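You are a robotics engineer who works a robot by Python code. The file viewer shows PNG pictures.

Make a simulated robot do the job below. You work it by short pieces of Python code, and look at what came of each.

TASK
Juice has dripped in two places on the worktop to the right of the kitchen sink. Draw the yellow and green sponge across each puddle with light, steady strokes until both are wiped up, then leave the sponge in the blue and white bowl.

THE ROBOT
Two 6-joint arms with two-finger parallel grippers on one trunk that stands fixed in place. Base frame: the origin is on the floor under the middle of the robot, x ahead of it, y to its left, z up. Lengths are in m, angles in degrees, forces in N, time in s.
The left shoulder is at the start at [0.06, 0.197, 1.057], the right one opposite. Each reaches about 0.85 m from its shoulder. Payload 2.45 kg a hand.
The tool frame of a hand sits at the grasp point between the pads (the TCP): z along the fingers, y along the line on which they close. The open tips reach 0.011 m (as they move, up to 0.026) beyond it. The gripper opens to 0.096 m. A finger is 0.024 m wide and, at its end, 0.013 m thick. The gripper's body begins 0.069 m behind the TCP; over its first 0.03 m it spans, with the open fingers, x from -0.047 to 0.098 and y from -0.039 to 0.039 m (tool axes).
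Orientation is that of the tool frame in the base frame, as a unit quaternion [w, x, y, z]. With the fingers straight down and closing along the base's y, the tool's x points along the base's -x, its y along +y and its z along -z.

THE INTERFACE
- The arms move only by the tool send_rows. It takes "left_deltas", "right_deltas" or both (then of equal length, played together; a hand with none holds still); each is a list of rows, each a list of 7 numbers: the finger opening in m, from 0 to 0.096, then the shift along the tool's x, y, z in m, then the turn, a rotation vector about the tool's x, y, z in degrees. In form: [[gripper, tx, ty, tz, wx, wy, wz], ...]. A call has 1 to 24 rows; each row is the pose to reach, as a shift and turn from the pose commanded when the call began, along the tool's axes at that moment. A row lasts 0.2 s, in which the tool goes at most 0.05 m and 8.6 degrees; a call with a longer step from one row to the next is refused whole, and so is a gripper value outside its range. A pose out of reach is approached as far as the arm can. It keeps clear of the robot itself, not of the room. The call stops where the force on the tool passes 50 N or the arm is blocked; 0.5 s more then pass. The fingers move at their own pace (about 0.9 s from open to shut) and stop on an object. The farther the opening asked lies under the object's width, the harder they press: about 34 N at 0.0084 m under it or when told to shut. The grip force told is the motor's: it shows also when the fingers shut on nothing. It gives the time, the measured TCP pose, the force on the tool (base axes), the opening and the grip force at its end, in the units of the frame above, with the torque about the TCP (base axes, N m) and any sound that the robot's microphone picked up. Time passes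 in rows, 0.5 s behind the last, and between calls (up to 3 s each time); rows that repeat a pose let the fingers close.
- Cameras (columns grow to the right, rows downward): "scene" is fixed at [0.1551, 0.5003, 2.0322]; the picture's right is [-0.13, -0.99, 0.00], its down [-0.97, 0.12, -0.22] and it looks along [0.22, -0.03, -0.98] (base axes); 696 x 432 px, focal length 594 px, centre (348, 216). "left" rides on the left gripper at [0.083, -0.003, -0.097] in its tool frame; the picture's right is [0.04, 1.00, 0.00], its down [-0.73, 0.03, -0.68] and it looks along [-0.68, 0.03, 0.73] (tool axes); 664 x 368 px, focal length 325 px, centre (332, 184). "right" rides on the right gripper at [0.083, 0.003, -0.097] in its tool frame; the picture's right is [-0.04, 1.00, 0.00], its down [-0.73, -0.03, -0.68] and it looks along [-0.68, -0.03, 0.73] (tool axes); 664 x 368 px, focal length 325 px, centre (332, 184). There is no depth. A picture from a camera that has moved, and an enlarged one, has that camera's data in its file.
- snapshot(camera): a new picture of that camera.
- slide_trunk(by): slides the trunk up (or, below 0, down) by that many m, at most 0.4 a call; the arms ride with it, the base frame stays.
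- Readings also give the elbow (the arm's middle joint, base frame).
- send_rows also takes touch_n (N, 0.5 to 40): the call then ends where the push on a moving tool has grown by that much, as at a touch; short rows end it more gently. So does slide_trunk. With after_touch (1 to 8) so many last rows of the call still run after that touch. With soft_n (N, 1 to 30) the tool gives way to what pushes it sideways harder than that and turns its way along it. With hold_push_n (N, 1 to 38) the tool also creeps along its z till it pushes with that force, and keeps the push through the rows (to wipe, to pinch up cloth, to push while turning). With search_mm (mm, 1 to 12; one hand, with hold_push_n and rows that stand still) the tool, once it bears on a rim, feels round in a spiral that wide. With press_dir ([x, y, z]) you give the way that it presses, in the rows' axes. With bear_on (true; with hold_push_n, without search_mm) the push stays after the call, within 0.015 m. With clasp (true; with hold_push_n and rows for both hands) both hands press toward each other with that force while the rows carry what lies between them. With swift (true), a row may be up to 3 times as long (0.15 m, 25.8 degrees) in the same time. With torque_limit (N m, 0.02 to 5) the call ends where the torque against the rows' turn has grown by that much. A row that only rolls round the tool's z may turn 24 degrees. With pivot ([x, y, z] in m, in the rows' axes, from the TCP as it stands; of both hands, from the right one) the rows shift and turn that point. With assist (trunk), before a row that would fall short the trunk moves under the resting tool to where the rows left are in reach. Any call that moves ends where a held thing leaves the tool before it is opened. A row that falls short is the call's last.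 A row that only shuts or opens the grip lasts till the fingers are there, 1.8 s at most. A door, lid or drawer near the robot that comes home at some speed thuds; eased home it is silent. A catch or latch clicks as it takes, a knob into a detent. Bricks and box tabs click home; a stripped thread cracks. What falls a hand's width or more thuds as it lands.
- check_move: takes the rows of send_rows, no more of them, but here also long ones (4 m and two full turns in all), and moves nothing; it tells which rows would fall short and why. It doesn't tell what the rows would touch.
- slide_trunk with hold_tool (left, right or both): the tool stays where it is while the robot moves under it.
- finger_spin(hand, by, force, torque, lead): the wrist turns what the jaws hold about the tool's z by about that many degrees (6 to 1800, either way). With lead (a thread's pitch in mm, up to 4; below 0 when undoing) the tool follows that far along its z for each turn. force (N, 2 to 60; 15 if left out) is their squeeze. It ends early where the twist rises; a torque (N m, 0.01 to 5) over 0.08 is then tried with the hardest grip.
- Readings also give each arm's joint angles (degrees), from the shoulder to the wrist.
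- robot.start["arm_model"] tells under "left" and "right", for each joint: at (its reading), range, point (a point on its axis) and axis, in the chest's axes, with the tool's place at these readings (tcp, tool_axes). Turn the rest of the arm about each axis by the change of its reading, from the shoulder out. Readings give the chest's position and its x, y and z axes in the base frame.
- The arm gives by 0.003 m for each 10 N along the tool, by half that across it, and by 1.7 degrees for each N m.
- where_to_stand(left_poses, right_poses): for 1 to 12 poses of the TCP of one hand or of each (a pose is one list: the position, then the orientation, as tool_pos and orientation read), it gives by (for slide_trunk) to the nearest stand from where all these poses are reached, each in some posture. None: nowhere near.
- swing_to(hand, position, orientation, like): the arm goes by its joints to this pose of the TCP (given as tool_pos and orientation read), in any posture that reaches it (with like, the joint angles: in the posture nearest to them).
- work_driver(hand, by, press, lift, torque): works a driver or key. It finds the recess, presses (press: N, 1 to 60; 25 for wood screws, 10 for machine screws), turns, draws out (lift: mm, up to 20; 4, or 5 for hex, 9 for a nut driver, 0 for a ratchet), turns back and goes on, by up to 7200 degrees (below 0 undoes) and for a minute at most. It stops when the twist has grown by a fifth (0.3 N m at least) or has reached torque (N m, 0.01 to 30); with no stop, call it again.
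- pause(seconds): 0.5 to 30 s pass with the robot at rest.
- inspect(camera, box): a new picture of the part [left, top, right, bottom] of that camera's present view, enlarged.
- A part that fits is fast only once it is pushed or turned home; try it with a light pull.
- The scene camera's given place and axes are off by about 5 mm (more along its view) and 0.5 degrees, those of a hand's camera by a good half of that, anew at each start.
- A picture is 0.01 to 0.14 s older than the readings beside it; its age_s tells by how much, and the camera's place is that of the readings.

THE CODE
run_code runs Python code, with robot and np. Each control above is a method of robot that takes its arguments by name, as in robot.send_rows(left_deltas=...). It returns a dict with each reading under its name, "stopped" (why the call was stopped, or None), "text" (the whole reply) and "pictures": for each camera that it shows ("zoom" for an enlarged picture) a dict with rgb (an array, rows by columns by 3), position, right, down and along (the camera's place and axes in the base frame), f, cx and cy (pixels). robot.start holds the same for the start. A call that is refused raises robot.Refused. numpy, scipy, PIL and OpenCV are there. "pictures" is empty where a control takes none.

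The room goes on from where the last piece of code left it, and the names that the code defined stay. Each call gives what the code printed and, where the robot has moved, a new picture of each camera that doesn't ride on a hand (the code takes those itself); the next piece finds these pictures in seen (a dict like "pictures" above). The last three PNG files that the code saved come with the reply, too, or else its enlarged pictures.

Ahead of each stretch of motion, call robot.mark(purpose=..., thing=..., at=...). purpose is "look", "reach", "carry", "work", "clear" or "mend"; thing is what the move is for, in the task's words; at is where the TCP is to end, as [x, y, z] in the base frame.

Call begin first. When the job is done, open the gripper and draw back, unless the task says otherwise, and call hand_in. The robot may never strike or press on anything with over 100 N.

Request:
begin()

```text
The code runs in /workdir/runs/start0.
time: 0.0
left_tool_pos: [0.338, 0.445, 1.162]
left_orientation: [0.0, 0.0, 1.0, -0.001]
left_ft_force: [-0.6, -0.3, 0.0]
left_moment: [0.0, 0.01, 0.0]
left_opening: 0.0961
left_grasp_force: 0.0
left_joint angles: [23.3, -2.5, 0.0, 87.8, -18.4, 86.6, -23.5]
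left_elbow: [0.0779, 0.3201, 1.3714]
right_tool_pos: [0.4789, 0.0314, 1.0946]
right_orientation: [0.001, 0.0, 1.0, 0.0]
right_ft_force: [1.0, -0.2, -0.2]
right_moment: [-0.01, -0.02, 0.02]
right_opening: 0.0962
right_grasp_force: 0.1
right_joint angles: [-36.2, 39.1, 0.0, 72.3, -16.3, 81.2, 40.4]
right_elbow: [0.2522, -0.1471, 1.3278]
trunk travel left (down, up): [-0.532, 0.058]
chest position: [0.0014, 0.0004, 1.0551]
chest axes: [[1.0, 0.0, -0.0005], [0.0, 1.0, 0.0], [0.0005, 0.0, 1.0]]
at 0 s; pictures: scene
```

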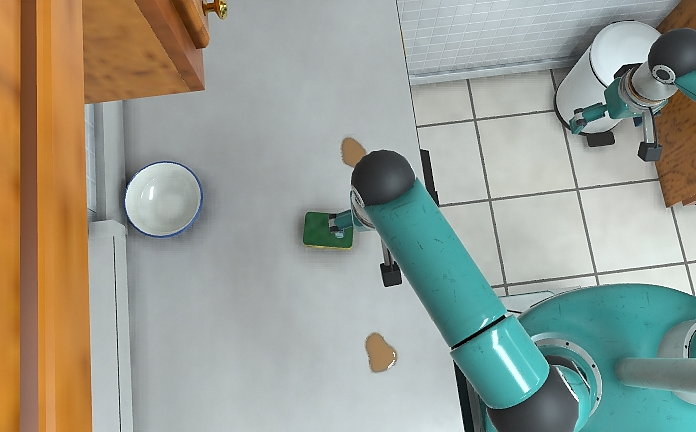

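```python
from PIL import Image
import json
print(robot.start.keys())
for k,v in robot.start.items():
    if k not in('pictures','text'): print(k, v)
p=robot.start['pictures']['scene']
print({k:v for k,v in p.items() if k!='rgb'})
r=robot.snapshot(camera='left'); L0=r['pictures']['left']
print({k:v for k,v in L0.items() if k!='rgb'})
Image.fromarray(L0['rgb']).resize((1328,736),Image.LANCZOS).save('left0.png')
r=robot.snapshot(camera='right'); R0=r['pictures']['right']
Image.fromarray(R0['rgb']).save('right0.png')
r=robot.snapshot(camera='scene'); S0=r['pictures']['scene']
Image.fromarray(S0['rgb']).resize((1392,864),Image.LANCZOS).save('scene0.png')
```

```text
dict_keys(['stopped', 'text', 'time', 'left_tool_pos', 'left_orientation', 'left_ft_force', 'left_moment', 'left_opening', 'left_grasp_force', 'left_joint angles', 'left_elbow', 'right_tool_pos', 'right_orientation', 'right_ft_force', 'right_moment', 'right_opening', 'right_grasp_force', 'right_joint angles', 'right_elbow', 'trunk travel left (down, up)', 'chest position', 'chest axes', 'pictures', 'arm_model'])
stopped None
time 0.0
left_tool_pos [0.338, 0.445, 1.162]
left_orientation [0.0, 0.0, 1.0, -0.001]
left_ft_force [-0.6, -0.3, 0.0]
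left_moment [0.0, 0.01, 0.0]
left_opening 0.0961
left_grasp_force 0.0
left_joint angles [23.3, -2.5, 0.0, 87.8, -18.4, 86.6, -23.5]
left_elbow [0.0779, 0.3201, 1.3714]
right_tool_pos [0.4789, 0.0314, 1.0946]
right_orientation [0.001, 0.0, 1.0, 0.0]
right_ft_force [1.0, -0.2, -0.2]
right_moment [-0.01, -0.02, 0.02]
right_opening 0.0962
right_grasp_force 0.1
right_joint angles [-36.2, 39.1, 0.0, 72.3, -16.3, 81.2, 40.4]
right_elbow [0.2522, -0.1471, 1.3278]
trunk travel left (down, up) [-0.532, 0.058]
chest position [0.0014, 0.0004, 1.0551]
chest axes [[1.0, 0.0, -0.0005], [0.0, 1.0, 0.0], [0.0005, 0.0, 1.0]]
arm_model {'left': {'at': [23.26, -2.47, 0.0, 87.83, -18.39, 86.59, -23.47], 'range': [[-129.0, 129.0], [-84.0, 118.0], [0.0, 0.0], [2.0, 147.0], [-164.0, 164.0], [-115.0, 115.0], [-172.0, 172.0]], 'point': [[0.0596, 0.1429, -0.147], [0.0595, 0.1972, 0.0015], [0.0555, 0.23, 0.0964], [0.0787, 0.3202, 0.3143], [0.1596, 0.3675, 0.3426], [0.3372, 0.4446, 0.3313], [0.3372, 0.4446, 0.2613]], 'axis': [[-0.0004, 0.3429, 0.9394], [-0.3948, 0.863, -0.3152], [0.0, 0.0, 0.0], [-0.3948, 0.863, -0.3152], [-0.9157, -0.3976, 0.0584], [-0.3982, 0.9173, -0.0002], [-0.0011, -0.0002, 1.0]], 'slides': [False, False, False, False, False, False, False], 'tcp': [0.3374, 0.4447, 0.1097], 'tool_axes': [[-1.0, 0.0, -0.0011], [0.0, 1.0, 0.0003], [0.0011, 0.0002, -1.0]]}, 'right': {'at': [-36.18, 39.05, 0.0, 72.26, -16.25, 81.2, 40.45], 'range': [[-129.0, 129.0], [-84.0, 118.0], [0.0, 0.0], [2.0, 147.0], [-164.0, 164.0], [-115.0, 115.0], [-172.0, 172.0]], 'point': [[0.0596, -0.143, -0.147], [0.0595, -0.1972, 0.0015], [0.1105, -0.1889, 0.0876], [0.2519, -0.1465, 0.2731], [0.3309, -0.0921, 0.2929], [0.4768, 0.0322, 0.2633], [0.4768, 0.0322, 0.1933]], 'axis': [[0.0004, 0.3429, -0.9394], [-0.5905, 0.7582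, 0.2765], [0.0, 0.0, 0.0], [-0.5905, 0.7582, 0.2765], [0.752, 0.6412, -0.1525], [-0.6489, 0.7609, -0.0001], [0.0005, 0.0002, -1.0]], 'slides': [False, False, False, False, False, False, False], 'tcp': [0.4769, 0.0323, 0.0417], 'tool_axes': [[-1.0, -0.0001, -0.0005], [-0.0001, 1.0, 0.0002], [0.0005, 0.0002, -1.0]]}}
{'position': array([0.1551, 0.5003, 2.0322]), 'right': array([-0.1269, -0.9919,  0.    ]), 'down': array([-0.968 ,  0.1238, -0.2181]), 'along': array([ 0.2164, -0.0277, -0.9759]), 'f': 593.5, 'cx': 348.0, 'cy': 216.0, 'age_s': 0.037}
{'position': array([0.2565, 0.4417, 1.2602]), 'right': array([-0.0391,  0.9992, -0.002 ]), 'down': array([0.7326, 0.0301, 0.6801]), 'along': array([ 0.6796,  0.0251, -0.7332]), 'f': 324.6, 'cx': 332.0, 'cy': 184.0, 'age_s': 0.039}
at 0 s; pictures: left0.png, right0.png, scene0.png
```

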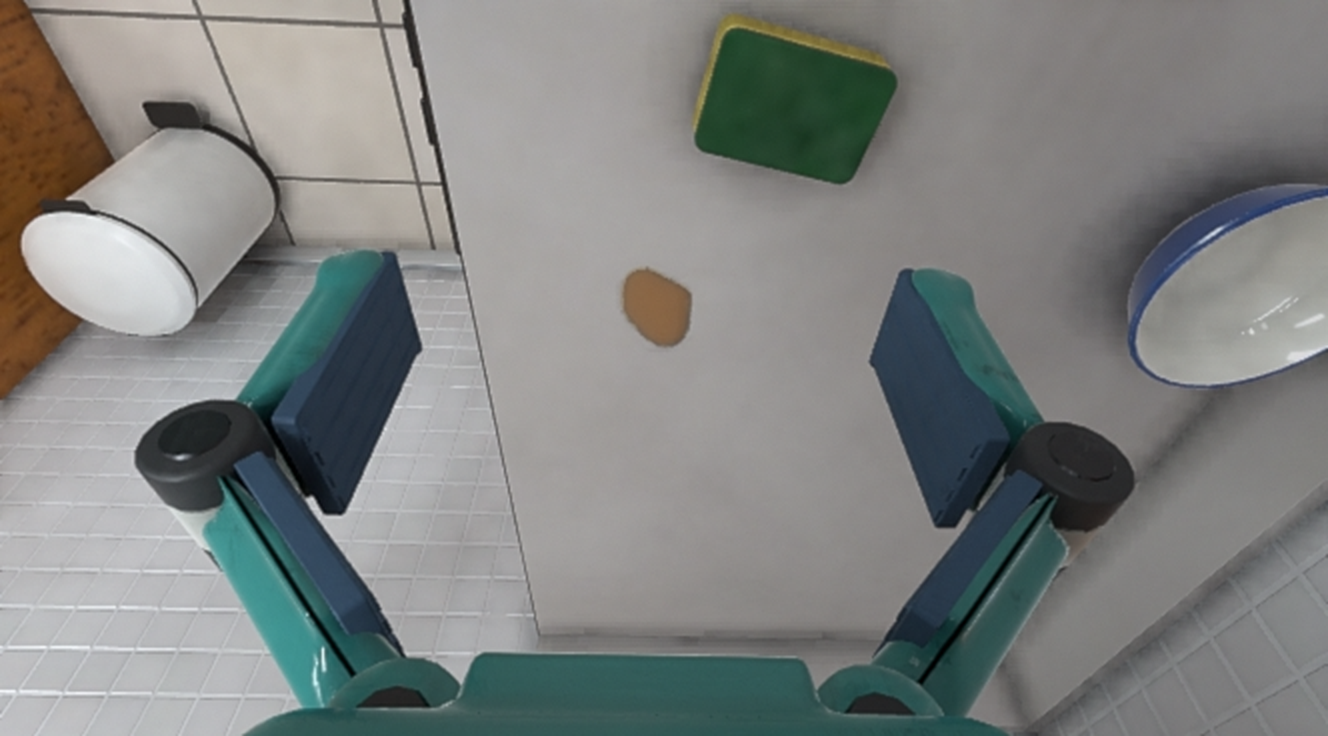

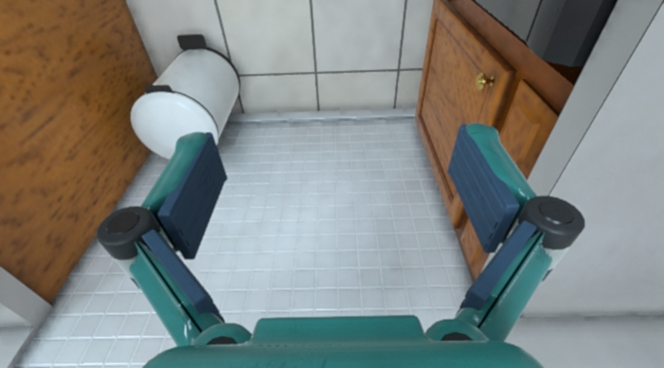

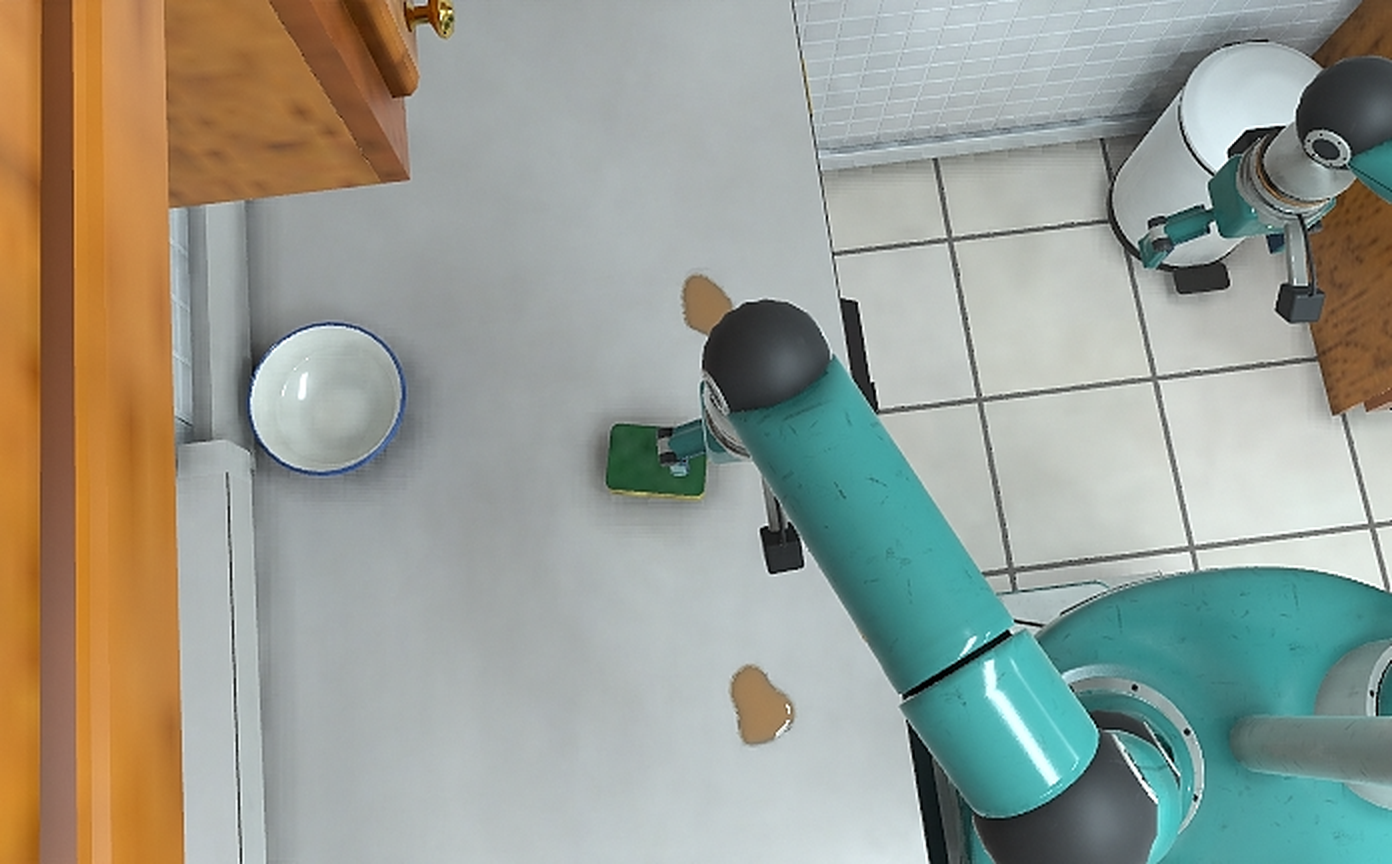

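```python
def zoom(cam,box,name):
    r=robot.inspect(camera=cam,box=box); z=r['pictures']['zoom']
    Image.fromarray(z['rgb']).save(name); print(name,z['rgb'].shape,{k:v for k,v in z.items() if k!='rgb'})
    return z
Zs=zoom('scene',[285,195,375,265],'zs.png')
Zl=zoom('left',[335,0,465,100],'zl.png')
Zb=zoom('scene',[110,150,220,250],'zb.png')
```

```text
zs.png (432, 696, 3) {'position': array([0.1551, 0.5003, 2.0322]), 'right': array([-0.1269, -0.9919,  0.    ]), 'down': array([-0.968 ,  0.1238, -0.2181]), 'along': array([ 0.2164, -0.0277, -0.9759]), 'f': 3662.5, 'cx': 459.1, 'cy': 129.6, 'age_s': 0.037}
zl.png (368, 664, 3) {'position': array([0.2565, 0.4417, 1.2602]), 'right': array([-0.0391,  0.9992, -0.002 ]), 'down': array([0.7326, 0.0301, 0.6801]), 'along': array([ 0.6796,  0.0251, -0.7332]), 'f': 1194.4, 'cx': 81.8, 'cy': 677.1, 'age_s': 0.039}
zb.png (432, 696, 3) {'position': array([0.1551, 0.5003, 2.0322]), 'right': array([-0.1269, -0.9919,  0.    ]), 'down': array([-0.968 ,  0.1238, -0.2181]), 'along': array([ 0.2164, -0.0277, -0.9759]), 'f': 2563.7, 'cx': 1138.6, 'cy': 285.1, 'age_s': 0.037}
at 0 s; pictures: zs.png, zl.png, zb.png
```

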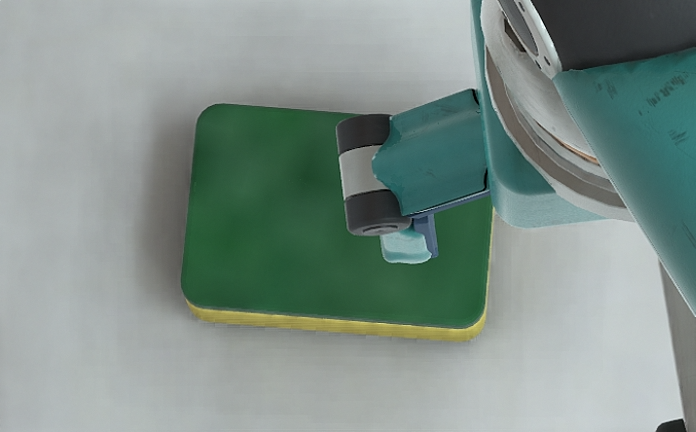

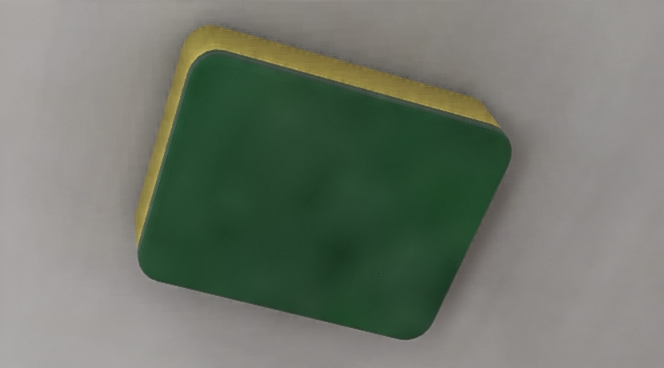

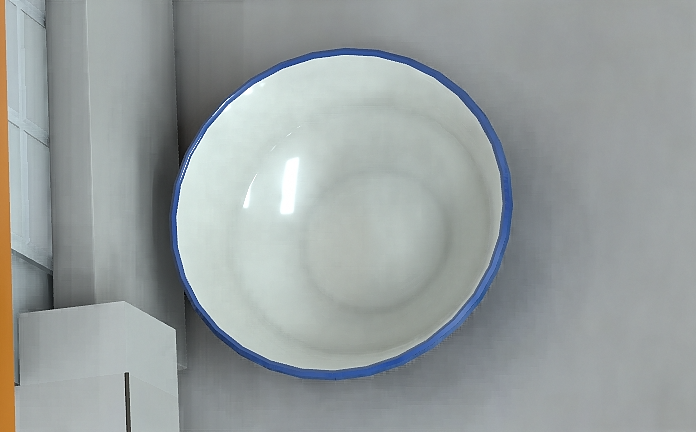

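```python
def ray(c,u,v):
    d=c['along']+c['right']*(u-c['cx'])/c['f']+c['down']*(v-c['cy'])/c['f']
    return np.array(c['position']),d/np.linalg.norm(d)
def atz(c,u,v,z):
    o,d=ray(c,u,v); return o+d*(z-o[2])/d[2]
def tri(*rs):
    A=np.zeros((3,3));b=np.zeros(3)
    for o,d in rs:
        M=np.eye(3)-np.outer(d,d);A+=M;b+=M@o
    p=np.linalg.solve(A,b)
    return p,[np.linalg.norm(np.cross(p-o,d)) for o,d in rs]
def proj(c,p):
    q=np.array(p)-c['position']; z=q@c['along']
    return np.array([c['cx']+c['f']*(q@c['right'])/z,c['cy']+c['f']*(q@c['down'])/z])
np.set_printoptions(precision=4,suppress=True)
sc=[(197,101),(179,306),(484,330)]; lc=[(424,345),(520,131),(196,45),(131,275)]
for a,b in zip(sc,lc): print(tri(ray(Zs,*a),ray(Zl,*b)))
for z in [0.90,0.92,0.94,0.95,0.96,0.98]:
    A=[atz(Zs,*a,z) for a in sc];B=[atz(Zl,*b,z) for b in lc]
    print(z,'scene',np.linalg.norm(A[0]-A[1]).round(4),np.linalg.norm(A[2]-A[1]).round(4),(A[0]+A[2])/2,'left',np.linalg.norm(B[0]-B[1]).round(4),np.linalg.norm(B[2]-B[1]).round(4),(B[0]+B[2])/2)
Zp1=zoom('scene',[325,125,385,180],'zp1.png')
Zp2=zoom('scene',[350,325,410,380],'zp2.png')
Zp1l=zoom('left',[290,120,370,190],'zp1l.png')
```

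```text
(array([0.4169, 0.5472, 0.9404]), [np.float64(0.0008016034411440879), np.float64(0.0008016034411442329)])
(array([0.3566, 0.5595, 0.9367]), [np.float64(0.0022995090287117994), np.float64(0.002299509028711833)])
(array([0.3301, 0.4698, 0.9765]), [np.float64(0.0015142162271034214), np.float64(0.001514216227103376)])
0.9 scene 0.0661 0.0959 [0.3837 0.509  0.9   ] left 0.0686 0.0976 [0.3947 0.5181 0.9   ]
0.92 scene 0.0649 0.0942 [0.3796 0.5089 0.92  ] left 0.0648 0.0922 [0.387  0.5138 0.92  ]
0.94 scene 0.0638 0.0925 [0.3756 0.5087 0.94  ] left 0.061 0.0868 [0.3793 0.5096 0.94  ]
0.95 scene 0.0632 0.0916 [0.3736 0.5086 0.95  ] left 0.0591 0.0841 [0.3755 0.5075 0.95  ]
0.96 scene 0.0626 0.0908 [0.3716 0.5086 0.96  ] left 0.0572 0.0814 [0.3716 0.5054 0.96  ]
0.98 scene 0.0614 0.0891 [0.3675 0.5084 0.98  ] left 0.0533 0.076 [0.364  0.5011 0.98  ]
zp1.png (432, 696, 3) {'position': array([0.1551, 0.5003, 2.0322]), 'right': array([-0.1269, -0.9919,  0.    ]), 'down': array([-0.968 ,  0.1238, -0.2181]), 'along': array([ 0.2164, -0.0277, -0.9759]), 'f': 4661.3, 'cx': 293.0, 'cy': 714.8, 'age_s': 0.037}
zp2.png (432, 696, 3) {'position': array([0.1551, 0.5003, 2.0322]), 'right': array([-0.1269, -0.9919,  0.    ]), 'down': array([-0.968 ,  0.1238, -0.2181]), 'along': array([ 0.2164, -0.0277, -0.9759]), 'f': 4661.3, 'cx': 96.7, 'cy': -856.1, 'age_s': 0.037}
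zp1l.png (368, 664, 3) {'position': array([0.2565, 0.4417, 1.2602]), 'right': array([-0.0391,  0.9992, -0.002 ]), 'down': array([0.7326, 0.0301, 0.6801]), 'along': array([ 0.6796,  0.0251, -0.7332]), 'f': 1706.3, 'cx': 342.5, 'cy': 336.5, 'age_s': 0.039}
at 0 s; pictures: zp1.png, zp2.png, zp1l.png
```

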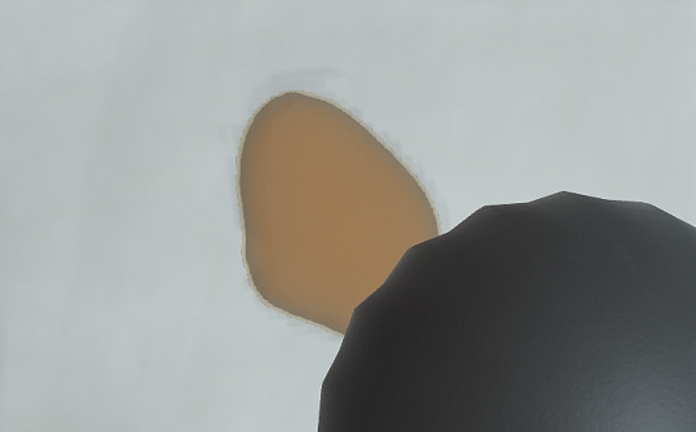

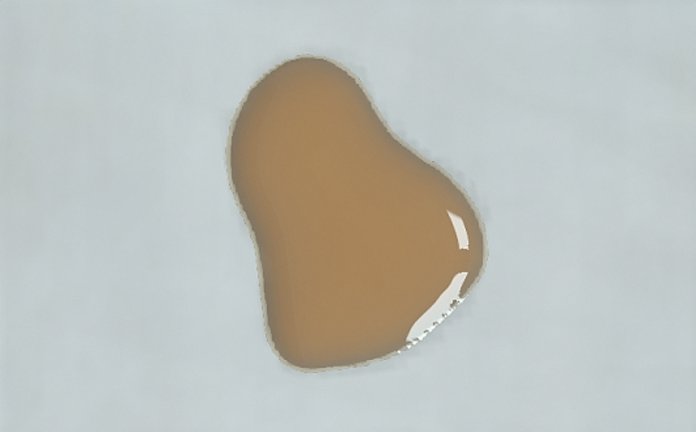

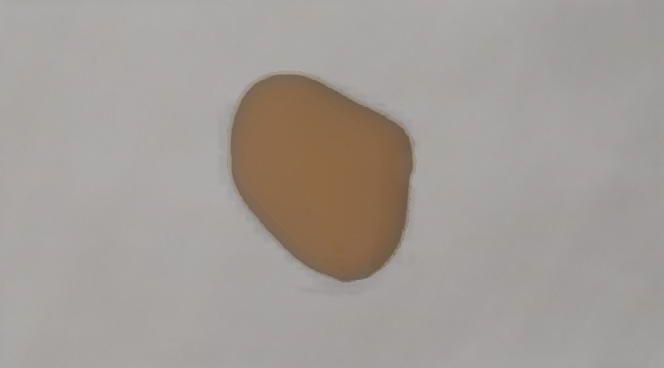

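```python
print(tri(ray(Zp1,293,91),ray(Zp1l,350,282)))
print(tri(ray(Zp1,262,300),ray(Zp1l,403,125)))
import cv2
def pud(c):
    im=c['rgb'].astype(int); m=((im[...,0]-im[...,2])>35).astype(np.uint8)
    cs,_=cv2.findContours(m,cv2.RETR_EXTERNAL,cv2.CHAIN_APPROX_NONE); return max(cs,key=cv2.contourArea)[:,0,:]
for z in [0.86,0.88,0.89,0.9,0.92]:
    for n,c in(('p1s',Zp1),('p1l',Zp1l),('p2s',Zp2)):
        P=np.array([atz(c,*q,z) for q in pud(c)]); print(z,n,P.min(0)[:2],P.max(0)[:2],(P.max(0)-P.min(0))[:2])
    print('  edge scene',atz(S0,793/2,0,z),atz(S0,840/2,295/2,z),atz(S0,925/2,860/2,z),'\n  edge left',atz(L0,412/2,0,z),atz(L0,538/2,632/2,z),'\n  edge right',atz(R0,664,33,z),atz(R0,553,196,z))
Zr=zoom('right',[440,0,664,368],'zr.png')
Zbl=zoom('left',[540,70,664,210],'zbl.png')
```

```text
(array([0.5663, 0.4514, 0.9049]), [np.float64(0.003843172285781728), np.float64(0.0038431722857816763)])
(array([0.5118, 0.4644, 0.9057]), [np.float64(0.002005567501700126), np.float64(0.0020055675017002263)])
0.86 p1s [0.516  0.4134] [0.5814 0.4628] [0.0654 0.0495]
0.86 p1l [0.5283 0.4204] [0.6019 0.4726] [0.0736 0.0522]
0.86 p2s [0.106  0.4088] [0.1787 0.4662] [0.0727 0.0574]
  edge scene [0.8851 0.2992 0.86  ] [0.5407 0.3002 0.86  ] [-0.0195  0.3064  0.86  ] 
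  edge left [0.3566 0.3057 0.86  ] [1.1206 0.3043 0.86  ] 
  edge right [0.5152 0.3546 0.86  ] [0.739  0.3412 0.86  ]
0.88 p1s [0.5098 0.4148] [0.5742 0.4635] [0.0643 0.0486]
0.88 p1l [0.5147 0.4215] [0.5846 0.471 ] [0.0699 0.0496]
0.88 p2s [0.1069 0.4104] [0.1783 0.4667] [0.0715 0.0564]
  edge scene [0.8727 0.3026 0.88  ] [0.5341 0.3036 0.88  ] [-0.0166  0.3097  0.88  ] 
  edge left [0.3516 0.3125 0.88  ] [1.0774 0.3112 0.88  ] 
  edge right [0.508  0.3354 0.88  ] [0.7184 0.3228 0.88  ]
0.89 p1s [0.5068 0.4156] [0.5705 0.4638] [0.0638 0.0482]
0.89 p1l [0.5079 0.422 ] [0.576  0.4703] [0.0681 0.0482]
0.89 p2s [0.1073 0.4111] [0.1781 0.467 ] [0.0708 0.0559]
  edge scene [0.8664 0.3043 0.89  ] [0.5308 0.3053 0.89  ] [-0.0151  0.3114  0.89  ] 
  edge left [0.3491 0.3159 0.89  ] [1.0558 0.3146 0.89  ] 
  edge right [0.5044 0.3258 0.89  ] [0.708  0.3136 0.89  ]
0.9 p1s [0.5037 0.4163] [0.5669 0.4641] [0.0632 0.0478]
0.9 p1l [0.5011 0.4225] [0.5674 0.4695] [0.0663 0.0469]
0.9 p2s [0.1077 0.4119] [0.1779 0.4673] [0.0702 0.0554]
  edge scene [0.8602 0.3061 0.9   ] [0.5275 0.307  0.9   ] [-0.0136  0.313   0.9   ] 
  edge left [0.3466 0.3193 0.9   ] [1.0342 0.3181 0.9   ] 
  edge right [0.5008 0.3162 0.9   ] [0.6977 0.3044 0.9   ]
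0.92 p1s [0.4975 0.4178] [0.5596 0.4647] [0.0621 0.0469]
0.92 p1l [0.4875 0.4236] [0.5501 0.4679] [0.0626 0.0443]
0.92 p2s [0.1085 0.4135] [0.1775 0.4679] [0.069  0.0544]
  edge scene [0.8477 0.3095 0.92  ] [0.5209 0.3104 0.92  ] [-0.0106  0.3163  0.92  ] 
  edge left [0.3416 0.3261 0.92  ] [0.991  0.3249 0.92  ] 
  edge right [0.4936 0.297  0.92  ] [0.677 0.286 0.92 ]
zr.png (368, 664, 3) {'position': array([0.3956, 0.0355, 1.1923]), 'right': array([ 0.0398,  0.9992, -0.0001]), 'down': array([ 0.7335, -0.0291,  0.6791]), 'along': array([ 0.6786, -0.027 , -0.7341]), 'f': 324.6, 'cx': 332.0, 'cy': 184.0, 'age_s': 0.036}
zbl.png (368, 664, 3) {'position': array([0.2565, 0.4417, 1.2602]), 'right': array([-0.0391,  0.9992, -0.002 ]), 'down': array([0.7326, 0.0301, 0.6801]), 'along': array([ 0.6796,  0.0251, -0.7332]), 'f': 853.2, 'cx': -208.7, 'cy': 299.7, 'age_s': 0.039}
at 0 s; pictures: zr.png, zbl.png
```

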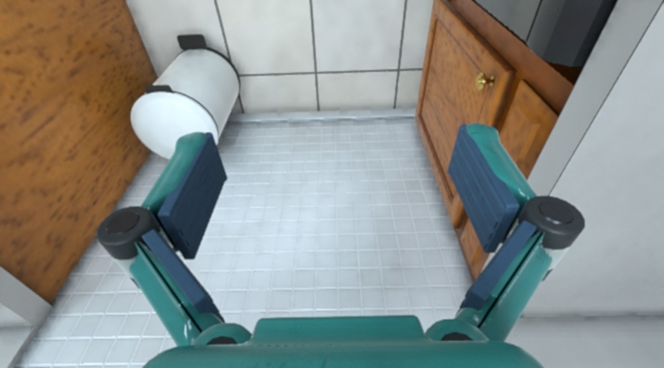

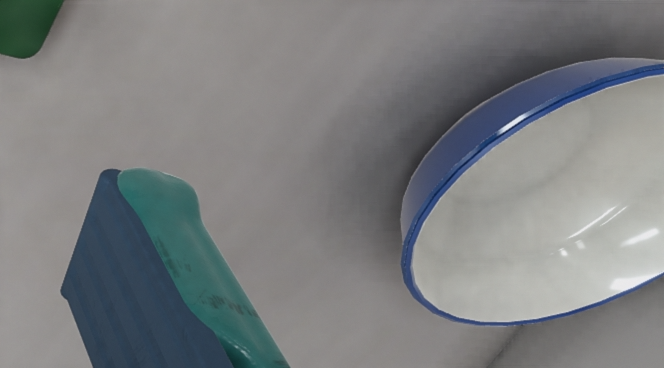

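```python
from scipy.optimize import least_squares
from scipy.spatial.transform import Rotation as Rot
rs=[(346,51),(405,60),(460,90),(496,140),(505,200),(490,275),(440,335),(380,366),(320,375),(255,358),(200,310),(175,240),(182,172),(225,103),(280,66)]
rl=[(660,69),(600,83),(530,117),(465,168),(420,225),(408,268),(425,303),(470,322),(520,323),(590,305),(655,278)]
def fitc(P):
    A=np.c_[2*P[:,:2],np.ones(len(P))];b=(P[:,:2]**2).sum(1);s=np.linalg.lstsq(A,b,rcond=None)[0];r=np.sqrt(s[2]+s[0]**2+s[1]**2)
    return s[:2],round(r,4),np.std(np.linalg.norm(P[:,:2]-s[:2],axis=1)).round(4)
for z in [0.94,0.95,0.96,0.97,0.98,0.99]:
    print(z,fitc(np.array([atz(Zb,*q,z) for q in rs])),fitc(np.array([atz(Zbl,*q,z) for q in rl])))
print('bottom',[atz(Zb,*q,0.908) for q in [(376,243),(302,243),(450,243),(376,170),(376,316)]])
# sponge
for zt in (0.92,0.93):
    B=[atz(Zl,*b,zt) for b in lc]; print(B, np.mean(B,0)); 
    for i in range(4):
        d=B[(i+1)%4]-B[i]; print(np.degrees(np.arctan2(d[1],d[0])).round(1),np.linalg.norm(d).round(4))
    A=[atz(Zs,*a,zt) for a in sc]
    for i in range(2):
        d=A[(i+1)%4]-A[i]; print(' s',np.degrees(np.arctan2(d[1],d[0])).round(1),np.linalg.norm(d).round(4))
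    t=atz(Zl,350,84,zt)
    for h in (0.02,0.025,0.03,0.035): print(h,proj(Zl,t-[0,0,h]), proj(Zs,atz(Zs,330,317,zt)-[0,0,h]))
for z in (1.3,1.35,1.4,1.45): print('cupboard',z,atz(S0,205,90,z),atz(S0,85,103,z),atz(S0,220,9,z))
for z in (0.9,1.0): print('back',atz(S0,125,110,z),atz(S0,133,430,z),atz(S0,126,225,z))
```

```text
0.94 (array([0.4752, 0.8129]), np.float64(0.0733), np.float64(0.0004)) (array([0.4817, 0.8198]), np.float64(0.0737), np.float64(0.0006))
0.95 (array([0.4723, 0.81  ]), np.float64(0.0726), np.float64(0.0004)) (array([0.4746, 0.808 ]), np.float64(0.0714), np.float64(0.0006))
0.96 (array([0.4694, 0.8072]), np.float64(0.0719), np.float64(0.0004)) (array([0.4676, 0.7962]), np.float64(0.0691), np.float64(0.0006))
0.97 (array([0.4664, 0.8043]), np.float64(0.0713), np.float64(0.0004)) (array([0.4606, 0.7844]), np.float64(0.0668), np.float64(0.0006))
0.98 (array([0.4635, 0.8015]), np.float64(0.0706), np.float64(0.0004)) (array([0.4535, 0.7726]), np.float64(0.0645), np.float64(0.0006))
0.99 (array([0.4606, 0.7986]), np.float64(0.0699), np.float64(0.0004)) (array([0.4465, 0.7608]), np.float64(0.0622), np.float64(0.0005))
bottom [array([0.4673, 0.8071, 0.908 ]), array([0.4716, 0.8402, 0.908 ]), array([0.4631, 0.774 , 0.908 ]), array([0.5014, 0.8049, 0.908 ]), array([0.4337, 0.8092, 0.908 ])]
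[array([0.4278, 0.5534, 0.92  ]), array([0.364 , 0.5647, 0.92  ]), array([0.3462, 0.4743, 0.92  ]), array([0.409 , 0.4615, 0.92  ])] [0.3868 0.5135 0.92  ]
169.9 0.0648
-101.2 0.0922
-11.5 0.0641
78.4 0.0938
 s 168.7 0.0649
 s -101.8 0.0942
0.02 [338.2003  61.2329] [332.2586 327.5123]
0.025 [335.4375  55.8627] [332.7963 330.143 ]
0.03 [332.7343  50.6085] [333.3294 332.7514]
0.035 [330.0888  45.4666] [333.858  335.3379]
[array([0.4228, 0.5501, 0.93  ]), array([0.3609, 0.5611, 0.93  ]), array([0.3435, 0.4733, 0.93  ]), array([0.4045, 0.461 , 0.93  ])] [0.3829 0.5114 0.93  ]
169.9 0.0629
-101.2 0.0895
-11.5 0.0622
78.4 0.091
 s 168.7 0.0644
 s -101.8 0.0933
0.02 [337.8624  60.576 ] [332.2782 327.6082]
0.025 [335.0243  55.0598] [332.8205 330.2618]
0.03 [332.2493  49.666 ] [333.3583 332.8928]
0.035 [329.5352  44.3906] [333.8914 335.5014]
cupboard 1.3 [0.5115 0.646  1.3   ] [0.5132 0.8046 1.3   ] [0.6282 0.6167 1.3   ]
cupboard 1.35 [0.4872 0.6361 1.35  ] [0.4887 0.7838 1.35  ] [0.5959 0.6087 1.35  ]
cupboard 1.4 [0.4628 0.6261 1.4   ] [0.4643 0.763  1.4   ] [0.5636 0.6008 1.4   ]
cupboard 1.45 [0.4385 0.6162 1.45  ] [0.4398 0.7422 1.45  ] [0.5313 0.5929 1.45  ]
back [0.6831 0.8905 0.9   ] [0.0621 0.9043 0.9   ] [0.4432 0.8994 0.9   ]
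back [0.6365 0.856  1.    ] [0.0703 0.8686 1.    ] [0.4178 0.8642 1.    ]
at 0 s; pictures: none, as the robot has not moved
```

```python
def Rdown(yaw):  # yaw: turn about base z from the start orientation
    return Rot.from_euler('z',yaw,degrees=True)*Rot.from_matrix(np.diag([-1.,1,-1]))
def wxyz(R): q=R.as_quat(); return [float(q[3]),float(q[0]),float(q[1]),float(q[2])]
def fromq(q): return Rot.from_quat([q[1],q[2],q[3],q[0]])
def mkrows(p0,R0_,poses):
    out=[]
    for g,p,R in poses:
        out.append([float(g)]+[float(x) for x in R0_.inv().apply(np.array(p)-p0)]+[float(x) for x in (R0_.inv()*R).as_rotvec(degrees=True)])
    return out
p0=np.array(robot.start['left_tool_pos']);Rc=fromq(robot.start['left_orientation'])
ps=[([0.385,0.512,1.02],78.7),([0.385,0.512,0.93],78.7),([0.45,0.445,0.93],90),([0.63,0.445,0.93],90),([0.23,0.443,0.93],90),([0.14,0.443,0.93],90),([0.09,0.443,0.93],90),([0.05,0.443,0.93],90),([0.05,0.443,0.98],90),([0.3,0.65,1.02],80),([0.472,0.81,1.02],70),([0.472,0.81,0.95],70)]
print(robot.where_to_stand(left_poses=[list(p)+wxyz(Rdown(y)) for p,y in ps])['text'])
print(robot.check_move(left_deltas=mkrows(p0,Rc,[(0.09,p,Rdown(y)) for p,y in ps]))['text'])
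am=robot.start['arm_model']['left']
def fk(q,chest=np.array([0.0014,0.0004,1.0551])):
    T=np.eye(4);pts=[]
    for i in range(7):
        a=np.array(am['axis'][i]);pt=np.array(am['point'][i]);pts.append((T@np.r_[pt,1])[:3]+chest)
        if np.linalg.norm(a)<0.5: continue
        R=Rot.from_rotvec(a/np.linalg.norm(a)*np.radians(q[i]-am['at'][i])).as_matrix()
        M=np.eye(4);M[:3,:3]=R;M[:3,3]=pt-R@pt;T=T@M
    return (T@np.r_[am['tcp'],1])[:3]+chest,Rot.from_matrix(T[:3,:3]@np.array(am['tool_axes']).T),pts
def ik(p,R,q0):
    def f(q):
        a,b,_=fk(q);return np.r_[(a-p)*100,(b.inv()*R).as_rotvec()*30,q[2]]
    return least_squares(f,q0).x
q=np.array(am['at'])
for p,y in ps:
    q=ik(np.array(p),Rdown(y),q);print(p,y,q.round(0),fk(q)[2][3],fk(q)[2][5])
```

```text
by: None
left hand would fall short: row 4, 11, 12 (row 4: the arm is stretched; short by 0.007 m and 0.0 degrees; no clear posture reaches the last pose from here; with assist the robot looks for a place from which the rows are in reach)
[0.385, 0.512, 1.02] 78.7 [ 36.  14.   0.  91. -18.  65.  49.] [0.1531 0.3683 1.3317] [0.3851 0.512  1.2416]
[0.385, 0.512, 0.93] 78.7 [ 39.  20.   0.  98. -20.  50.  51.] [0.1771 0.3895 1.3076] [0.3851 0.512  1.1516]
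[0.45, 0.445, 0.93] 90 [ 27.  25.  -0.  95. -23.  52.  76.] [0.2155 0.3711 1.3002] [0.4501 0.445  1.1516]
[0.63, 0.445, 0.93] 90 [ 19.  68.  -0.  13. -19.  92.  69.] [0.3661 0.3303 1.1076] [0.6266 0.4434 1.1512]
[0.23, 0.443, 0.93] 90 [  49.  103.    0. -107. -231.  197. -191.] [0.2682 0.3881 0.8721] [0.2301 0.4429 1.1516]
[0.14, 0.443, 0.93] 90 [  68.  100.   -0. -115. -247.  188. -226.] [0.1814 0.4485 0.8673] [0.1401 0.4429 1.1516]
[0.09, 0.443, 0.93] 90 [  82.   99.    0. -117. -251.  183. -243.] [0.1086 0.471  0.8662] [0.0901 0.4429 1.1516]
[0.05, 0.443, 0.93] 90 [  93.   98.    0. -118. -306.  179. -309.] [0.0433 0.4745 0.866 ] [0.0501 0.443  1.1516]
[0.05, 0.443, 0.98] 90 [  93.   88.   -0. -113.  -12.  186.  -15.] [0.0409 0.5051 0.9211] [0.0501 0.443  1.2016]
[0.3, 0.65, 1.02] 80 [ 57.  74.  -0. -46. -15. 134.  11.] [0.2436 0.4777 1.0186] [0.3001 0.65   1.2416]
[0.472, 0.81, 1.02] 70 [ 51.  53.   0.  13. -13.  85.  15.] [0.2425 0.468  1.1415] [0.3975 0.6989 1.214 ]
[0.472, 0.81, 0.95] 70 [ 52.  59.  -0.  13. -12.  81.  15.] [0.2462 0.4736 1.1096] [0.4044 0.7092 1.1549]
at 0 s; pictures: scene
```

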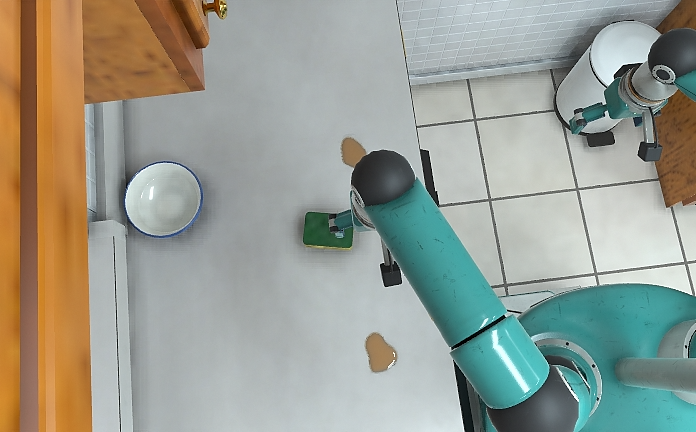

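```python
def Rt(yaw,tilt,flip=False):
    # fingers lean toward the heading 'yaw'; camera on the near side unless flip
    R=Rot.from_euler('z',yaw,degrees=True)*Rot.from_euler('y',-tilt,degrees=True)*Rot.from_matrix(np.diag([-1.,1,-1]))
    return R*Rot.from_euler('z',180,degrees=True) if flip else R
print(Rt(90,30).as_matrix())
lo=np.array([r[0] for r in am['range']]);hi=np.array([r[1] for r in am['range']]);lo[2]=-1e-3;hi[2]=1e-3;lo[3]=13
def ik(p,R,q0):
    def f(q):
        a,b,_=fk(q);return np.r_[(a-p)*100,(b.inv()*R).as_rotvec()*30]
    s=least_squares(f,np.clip(q0,lo+1e-4,hi-1e-4),bounds=(lo,hi));return s.x,np.linalg.norm(s.fun)
for tilt in (0,10,15,20,30):
    print('tilt',tilt)
    q=np.array(am['at'])
    for p,y in [([0.385,0.512,0.93],78.7),([0.62,0.445,0.93],90),([0.45,0.445,0.93],90),([0.23,0.443,0.93],90),([0.14,0.443,0.93],90),([0.06,0.443,0.93],90)]:
        q,e=ik(np.array(p),Rt(y,tilt),q);print('  ',p,y,q.round(0),round(e,2),fk(q)[2][3],fk(q)[2][5])
for tilt in (30,33,36,40):
    for z in (0.945,1.0):
        R=Rt(56,tilt);p=np.array([0.472,0.81,z])-0.01*np.array([np.cos(.98),np.sin(.98),0])
        q,e=ik(p,R,np.array([50,40,0,50,-10,40,0.]));print('bowl',tilt,z,q.round(0),round(e,2),fk(q)[2][3],fk(q)[2][5])
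```

```text
[[-0.    -1.     0.   ]
 [-0.866  0.     0.5  ]
 [-0.5    0.    -0.866]]
tilt 0
   [0.385, 0.512, 0.93] 78.7 [ 39.  20.   0.  98. -20.  50.  51.] 0.0 [0.1771 0.3895 1.3076] [0.3851 0.512  1.1516]
   [0.62, 0.445, 0.93] 90 [ 20.  59.   0.  32. -19.  82.  72.] 0.27 [0.348  0.3429 1.1557] [0.6171 0.4436 1.1512]
   [0.45, 0.445, 0.93] 90 [ 27.  25.   0.  95. -23.  52.  76.] 0.0 [0.2155 0.3711 1.3002] [0.4501 0.445  1.1516]
   [0.23, 0.443, 0.93] 90 [ 49.  -2.   0. 134. -23.  35.  58.] 0.0 [0.076  0.3295 1.366 ] [0.2301 0.443  1.1516]
   [0.14, 0.443, 0.93] 90 [ 68. -10.   0. 142. -15.  31.  33.] 0.0 [0.0519 0.292  1.3796] [0.1401 0.443  1.1516]
   [0.06, 0.443, 0.93] 90 [ 90. -13.   0. 144.   0.  29.  -0.] 0.0 [0.0609 0.2745 1.3844] [0.0601 0.443  1.1516]
tilt 10
   [0.385, 0.512, 0.93] 78.7 [ 36.  17.   0. 106. -35.  42.  66.] 0.0 [0.169  0.3769 1.3202] [0.3776 0.4742 1.1482]
   [0.62, 0.445, 0.93] 90 [ 16.  55.   0.  43. -30.  75.  80.] 0.02 [0.3442 0.3315 1.1797] [0.6199 0.4064 1.1482]
   [0.45, 0.445, 0.93] 90 [ 23.  24.   0. 101. -38.  49.  91.] 0.0 [0.2159 0.3593 1.3079] [0.4501 0.4065 1.1482]
   [0.23, 0.443, 0.93] 90 [ 44.  -4.   0. 140. -45.  30.  83.] 0.0 [0.0684 0.3199 1.3702] [0.2301 0.4045 1.1482]
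   [0.14, 0.443, 0.93] 90 [ 64. -13.   0. 147. -34.  23.  55.] 0.73 [0.0425 0.2767 1.3833] [0.1432 0.4126 1.151 ]
   [0.06, 0.443, 0.93] 90 [ 90. -16.   0. 147.   0.  21.  -1.] 1.82 [0.061  0.2572 1.388 ] [0.06   0.4259 1.1554]
tilt 15
   [0.385, 0.512, 0.93] 78.7 [ 34.  16.   0. 110. -45.  39.  76.] 0.0 [0.1666 0.3719 1.3246] [0.3739 0.4557 1.144 ]
   [0.62, 0.445, 0.93] 90 [ 15.  54.   0.  47. -36.  72.  84.] 0.0 [0.343  0.3255 1.1885] [0.6201 0.3876 1.144 ]
   [0.45, 0.445, 0.93] 90 [ 21.  24.   0. 103. -46.  49.  99.] 0.0 [0.218  0.3539 1.31  ] [0.4501 0.3876 1.144 ]
   [0.23, 0.443, 0.93] 90 [ 41.  -5.   0. 143. -59.  30.  98.] 0.0 [0.0671 0.3181 1.3709] [0.2301 0.3856 1.144 ]
   [0.14, 0.443, 0.93] 90 [ 62. -13.   0. 147. -43.  23.  65.] 2.17 [0.0404 0.2765 1.3833] [0.1498 0.409  1.1529]
   [0.06, 0.443, 0.93] 90 [ 90. -17.   0. 147.   0.  18.  -1.] 3.35 [0.061  0.2526 1.3887] [0.06   0.4245 1.1585]
tilt 20
   [0.385, 0.512, 0.93] 78.7 [ 33.  16.   0. 114. -56.  37.  88.] 0.0 [0.1657 0.3678 1.3275] [0.3703 0.4376 1.1382]
   [0.62, 0.445, 0.93] 90 [ 13.  53.   0.  51. -42.  71.  89.] 0.0 [0.3428 0.3195 1.1946] [0.6201 0.3692 1.1382]
   [0.45, 0.445, 0.93] 90 [ 19.  24.   0. 106. -53.  49. 107.] 0.0 [0.2214 0.3489 1.311 ] [0.4501 0.3691 1.1382]
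   [0.23, 0.443, 0.93] 90 [ 38.  -4.   0. 146. -72.  32. 114.] 0.0 [0.0684 0.3185 1.3707] [0.2301 0.3671 1.1382]
   [0.14, 0.443, 0.93] 90 [ 59. -13.   0. 147. -54.  24.  77.] 3.59 [0.039  0.2779 1.3828] [0.1575 0.4051 1.154 ]
   [0.06, 0.443, 0.93] 90 [ 90. -17.   0. 147.  -0.  16.   0.] 4.88 [0.0608 0.2487 1.3894] [0.0607 0.4233 1.1611]
tilt 30
   [0.385, 0.512, 0.93] 78.7 [ 29.  16.   0. 121. -79.  39. 112.] 0.0 [0.169  0.3623 1.3296] [0.3634 0.4033 1.1219]
   [0.62, 0.445, 0.93] 90 [ 11.  53.   0.  57. -54.  69.  99.] 0.0 [0.3449 0.3073 1.2002] [0.6201 0.3341 1.1219]
   [0.45, 0.445, 0.93] 90 [ 15.  26.   0. 110. -67.  53. 122.] 0.0 [0.2323 0.3395 1.3093] [0.4501 0.3341 1.1219]
   [0.23, 0.443, 0.93] 90 [ 32.  -1.   0. 147. -85.  41. 131.] 1.85 [0.0865 0.3274 1.3662] [0.2473 0.3457 1.1287]
   [0.14, 0.443, 0.93] 90 [ 53. -12.   0. 147. -72.  29. 100.] 6.4 [0.0401 0.2869 1.3805] [0.1773 0.3954 1.1526]
   [0.06, 0.443, 0.93] 90 [ 88. -18.   0. 147. -12.  10.  14.] 7.99 [0.0582 0.244  1.3901] [0.0671 0.4217 1.1644]
bowl 30 0.945 [ 53.  53.   0.  29. -14.  52.   4.] 0.3 [0.2353 0.4732 1.1399] [0.4025 0.7069 1.136 ]
bowl 30 1.0 [ 52.  50.   0.  25. -14.  58.   3.] 0.89 [0.2337 0.4679 1.1585] [0.3988 0.7013 1.1884]
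bowl 33 0.945 [ 53.  50.   0.  37. -15.  45.   6.] 0.06 [0.2284 0.4712 1.1586] [0.3986 0.701  1.1307]
bowl 33 1.0 [ 52.  48.   0.  30. -15.  53.   4.] 0.26 [0.2293 0.4664 1.1692] [0.3973 0.6991 1.1848]
bowl 36 0.945 [ 53.  47.   0.  44. -17.  37.   8.] 0.01 [0.2219 0.4687 1.1744] [0.3936 0.6936 1.1243]
bowl 36 1.0 [ 52.  45.   0.  38. -16.  46.   6.] 0.05 [0.2214 0.4631 1.1873] [0.3934 0.6932 1.1791]
bowl 40 0.945 [ 53.  44.   0.  52. -21.  28.  12.] 0.0 [0.2149 0.4658 1.1895] [0.3869 0.6836 1.1148]
bowl 40 1.0 [ 52.  41.   0.  48. -18.  36.   9.] 0.0 [0.212  0.4585 1.2064] [0.3869 0.6836 1.1698]
at 0 s; pictures: none, as the robot has not moved
```

```python
from scipy.spatial.transform import Slerp
cur={'p':p0.copy(),'R':Rc,'g':0.096}
def prof(n,ramp=0.3):
    t=np.linspace(0,1,2001);v=np.minimum(1,np.minimum(t,1-t)/ramp);s=np.cumsum(v);s=(s-s[0])/(s[-1]-s[0])
    return np.interp(np.arange(1,n+1)/n,t,s)
def seg(p1,R1,g1,n,ramp=0.3,frm=None):
    a=frm or cur; sl=Slerp([0,1],Rot.concatenate([a['R'],R1]))
    return [(a['g']+(g1-a['g'])*s,a['p']+(np.array(p1)-a['p'])*s,sl(min(s,1))) for s in prof(n,ramp)]
def show(r):
    print({k:r[k] for k in r if k.startswith('left') or k in('stopped','time','chest position') or 'sound' in k})
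def go(poses,**kw):
    r=robot.send_rows(left_deltas=mkrows(cur['p'],cur['R'],poses),**kw)
    cur['g']=poses[-1][0]
    if r['stopped'] or kw:
        cur['p']=np.array(r['left_tool_pos']);cur['R']=fromq(r['left_orientation'])
    else:
        cur['p']=np.array(poses[-1][1]);cur['R']=poses[-1][2]
    print('\n'.join(l for l in r['text'].split('\n') if not l.startswith('right') and not l.startswith('chest axes')));return r
def snap(cam,name,k=2):
    c=robot.snapshot(camera=cam)['pictures'][cam];h,w=c['rgb'].shape[:2]
    Image.fromarray(c['rgb']).resize((w*k,h*k),Image.LANCZOS).save(name);return c
robot.mark(purpose='reach',thing='yellow and green sponge',at=[0.385,0.512,0.93])
r=go(seg([0.382,0.499,1.0],Rdown(78.7),0.096,13,0.25))
L1=snap('left','left1.png')
print({k:v for k,v in L1.items() if k!='rgb'})
```

```text
time: 3.6
left_tool_pos: [0.3808, 0.497, 1.0007]
left_orientation: [0.001, -0.633, 0.774, 0.002]
left_ft_force: [-0.5, -0.1, 0.3]
left_moment: [-0.01, -0.01, -0.01]
left_opening: 0.0961
left_grasp_force: 0.0
left_joint angles: [34.8, 13.0, 0.0, 95.7, -19.1, 60.9, 51.6]
left_elbow: [0.1512, 0.3661, 1.3345]
left joints allow a turn about the tool's z of: [220.0, -120.0]
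trunk travel left (down, up): [-0.532, 0.058]
chest position: [0.0014, 0.0003, 1.0551]
{'position': array([0.3688, 0.4161, 1.0973]), 'right': array([-0.9874,  0.1586,  0.0027]), 'down': array([0.1178, 0.7218, 0.6819]), 'along': array([ 0.1062,  0.6736, -0.7314]), 'f': 324.6, 'cx': 332.0, 'cy': 184.0, 'age_s': 0.039}
at 4 s; pictures: scene, left1.png
```

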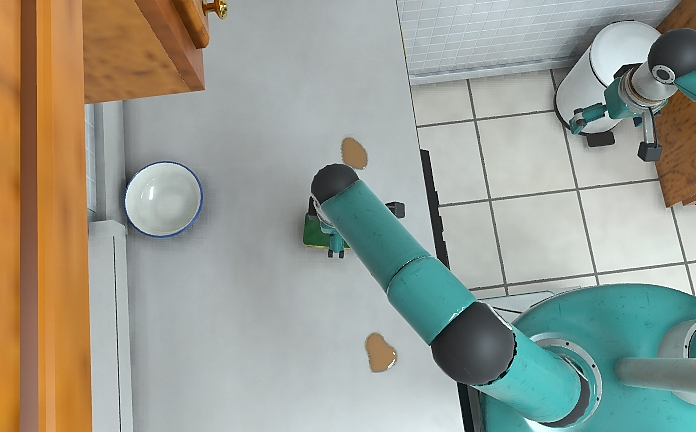

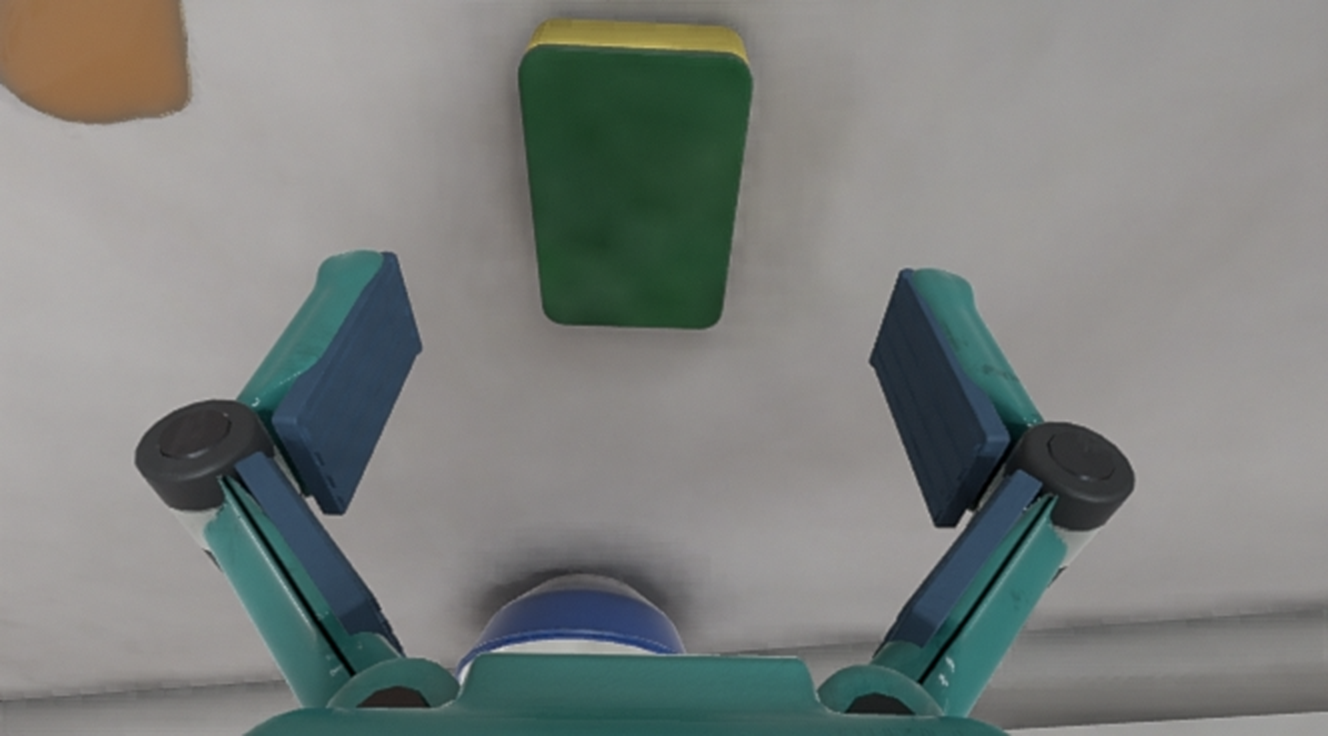

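```python
Zl1=zoom('left',[235,0,400,175],'zl1.png')
def green(c):
    im=cv2.GaussianBlur(c['rgb'],(3,3),0).astype(int); m=((im[...,1]-im[...,0])>14).astype(np.uint8)
    cs,_=cv2.findContours(m,cv2.RETR_EXTERNAL,cv2.CHAIN_APPROX_NONE); return max(cs,key=cv2.contourArea)[:,0,:]+0.5
for z in (0.915,0.92,0.925,0.93,0.935):
    for c in (Zl,Zl1):
        P=np.array([atz(c,*q,z) for q in green(c)])[:,:2]
        (cx,cy),(w,h),a=cv2.minAreaRect((P*1000).astype(np.float32));print(z,np.round([cx,cy,w,h,a],1))
for z in (0.89,0.895,0.9,0.905):
    for c in (Zp1l,L1):
        P=np.array([atz(c,*q,z) for q in pud(c)]); print(z,P[:,0].min().round(4),P[:,1].max().round(4))
for zt in (0.925,0.93):
    t=atz(L1,320,24,zt)
    print([(h,proj(L1,t-[0,0,h]).round(1),proj(Zl1,t-[0,0,h]).round(1)) for h in (0,0.02,0.025,0.03,0.035)])
Zp1b=zoom('scene',[325,125,385,180],'zp1.png')
```

```text
zl1.png (368, 664, 3) {'position': array([0.3688, 0.4161, 1.0973]), 'right': array([-0.9874,  0.1586,  0.0027]), 'down': array([0.1178, 0.7218, 0.6819]), 'along': array([ 0.1062,  0.6736, -0.7314]), 'f': 682.5, 'cx': 362.5, 'cy': 386.9, 'age_s': 0.039}
0.915 [388.8 514.7  94.7  65.   78.3]
0.915 [393.7 515.7  94.6  63.9  78.2]
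0.92 [386.9 513.7  93.3  64.   78.3]
0.92 [393.  513.   92.   62.1  78.2]
0.925 [385.  512.6  91.9  63.1  78.3]
0.925 [392.4 510.3  89.4  60.4  78.2]
0.93 [383.1 511.5  90.6  62.1  78.3]
0.93 [391.7 507.5  86.8  58.6  78.2]
0.935 [381.1 510.5  89.2  61.2  78.3]
0.935 [391.  504.8  84.2  56.9  78.2]
0.89 0.5079 0.4703
0.89 0.5135 0.4711
0.895 0.5045 0.4699
0.895 0.51 0.4698
0.9 0.5011 0.4695
0.9 0.5065 0.4684
0.905 0.4977 0.4691
0.905 0.503 0.4671
[(0, array([320.,  24.]), array([337.3,  50.5])), (0.02, array([320.9,  12.2]), array([339.1,  25.6])), (0.025, array([321.1,   9.5]), array([339.6,  20. ])), (0.03, array([321.3,   6.9]), array([340. ,  14.6])), (0.035, array([321.5,   4.5]), array([340.4,   9.4]))]
[(0, array([320.,  24.]), array([337.3,  50.5])), (0.02, array([320.9,  11.8]), array([339.2,  24.9])), (0.025, array([321.1,   9.1]), array([339.6,  19.2])), (0.03, array([321.3,   6.5]), array([340.1,  13.7])), (0.035, array([321.5,   4. ]), array([340.5,   8.4]))]
zp1.png (432, 696, 3) {'position': array([0.1551, 0.5003, 2.0322]), 'right': array([-0.1269, -0.9919,  0.    ]), 'down': array([-0.968 ,  0.1238, -0.2181]), 'along': array([ 0.2164, -0.0277, -0.9759]), 'f': 4661.3, 'cx': 293.0, 'cy': 714.8, 'age_s': 0.037}
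at 4 s; pictures: zl1.png, zp1.png
```

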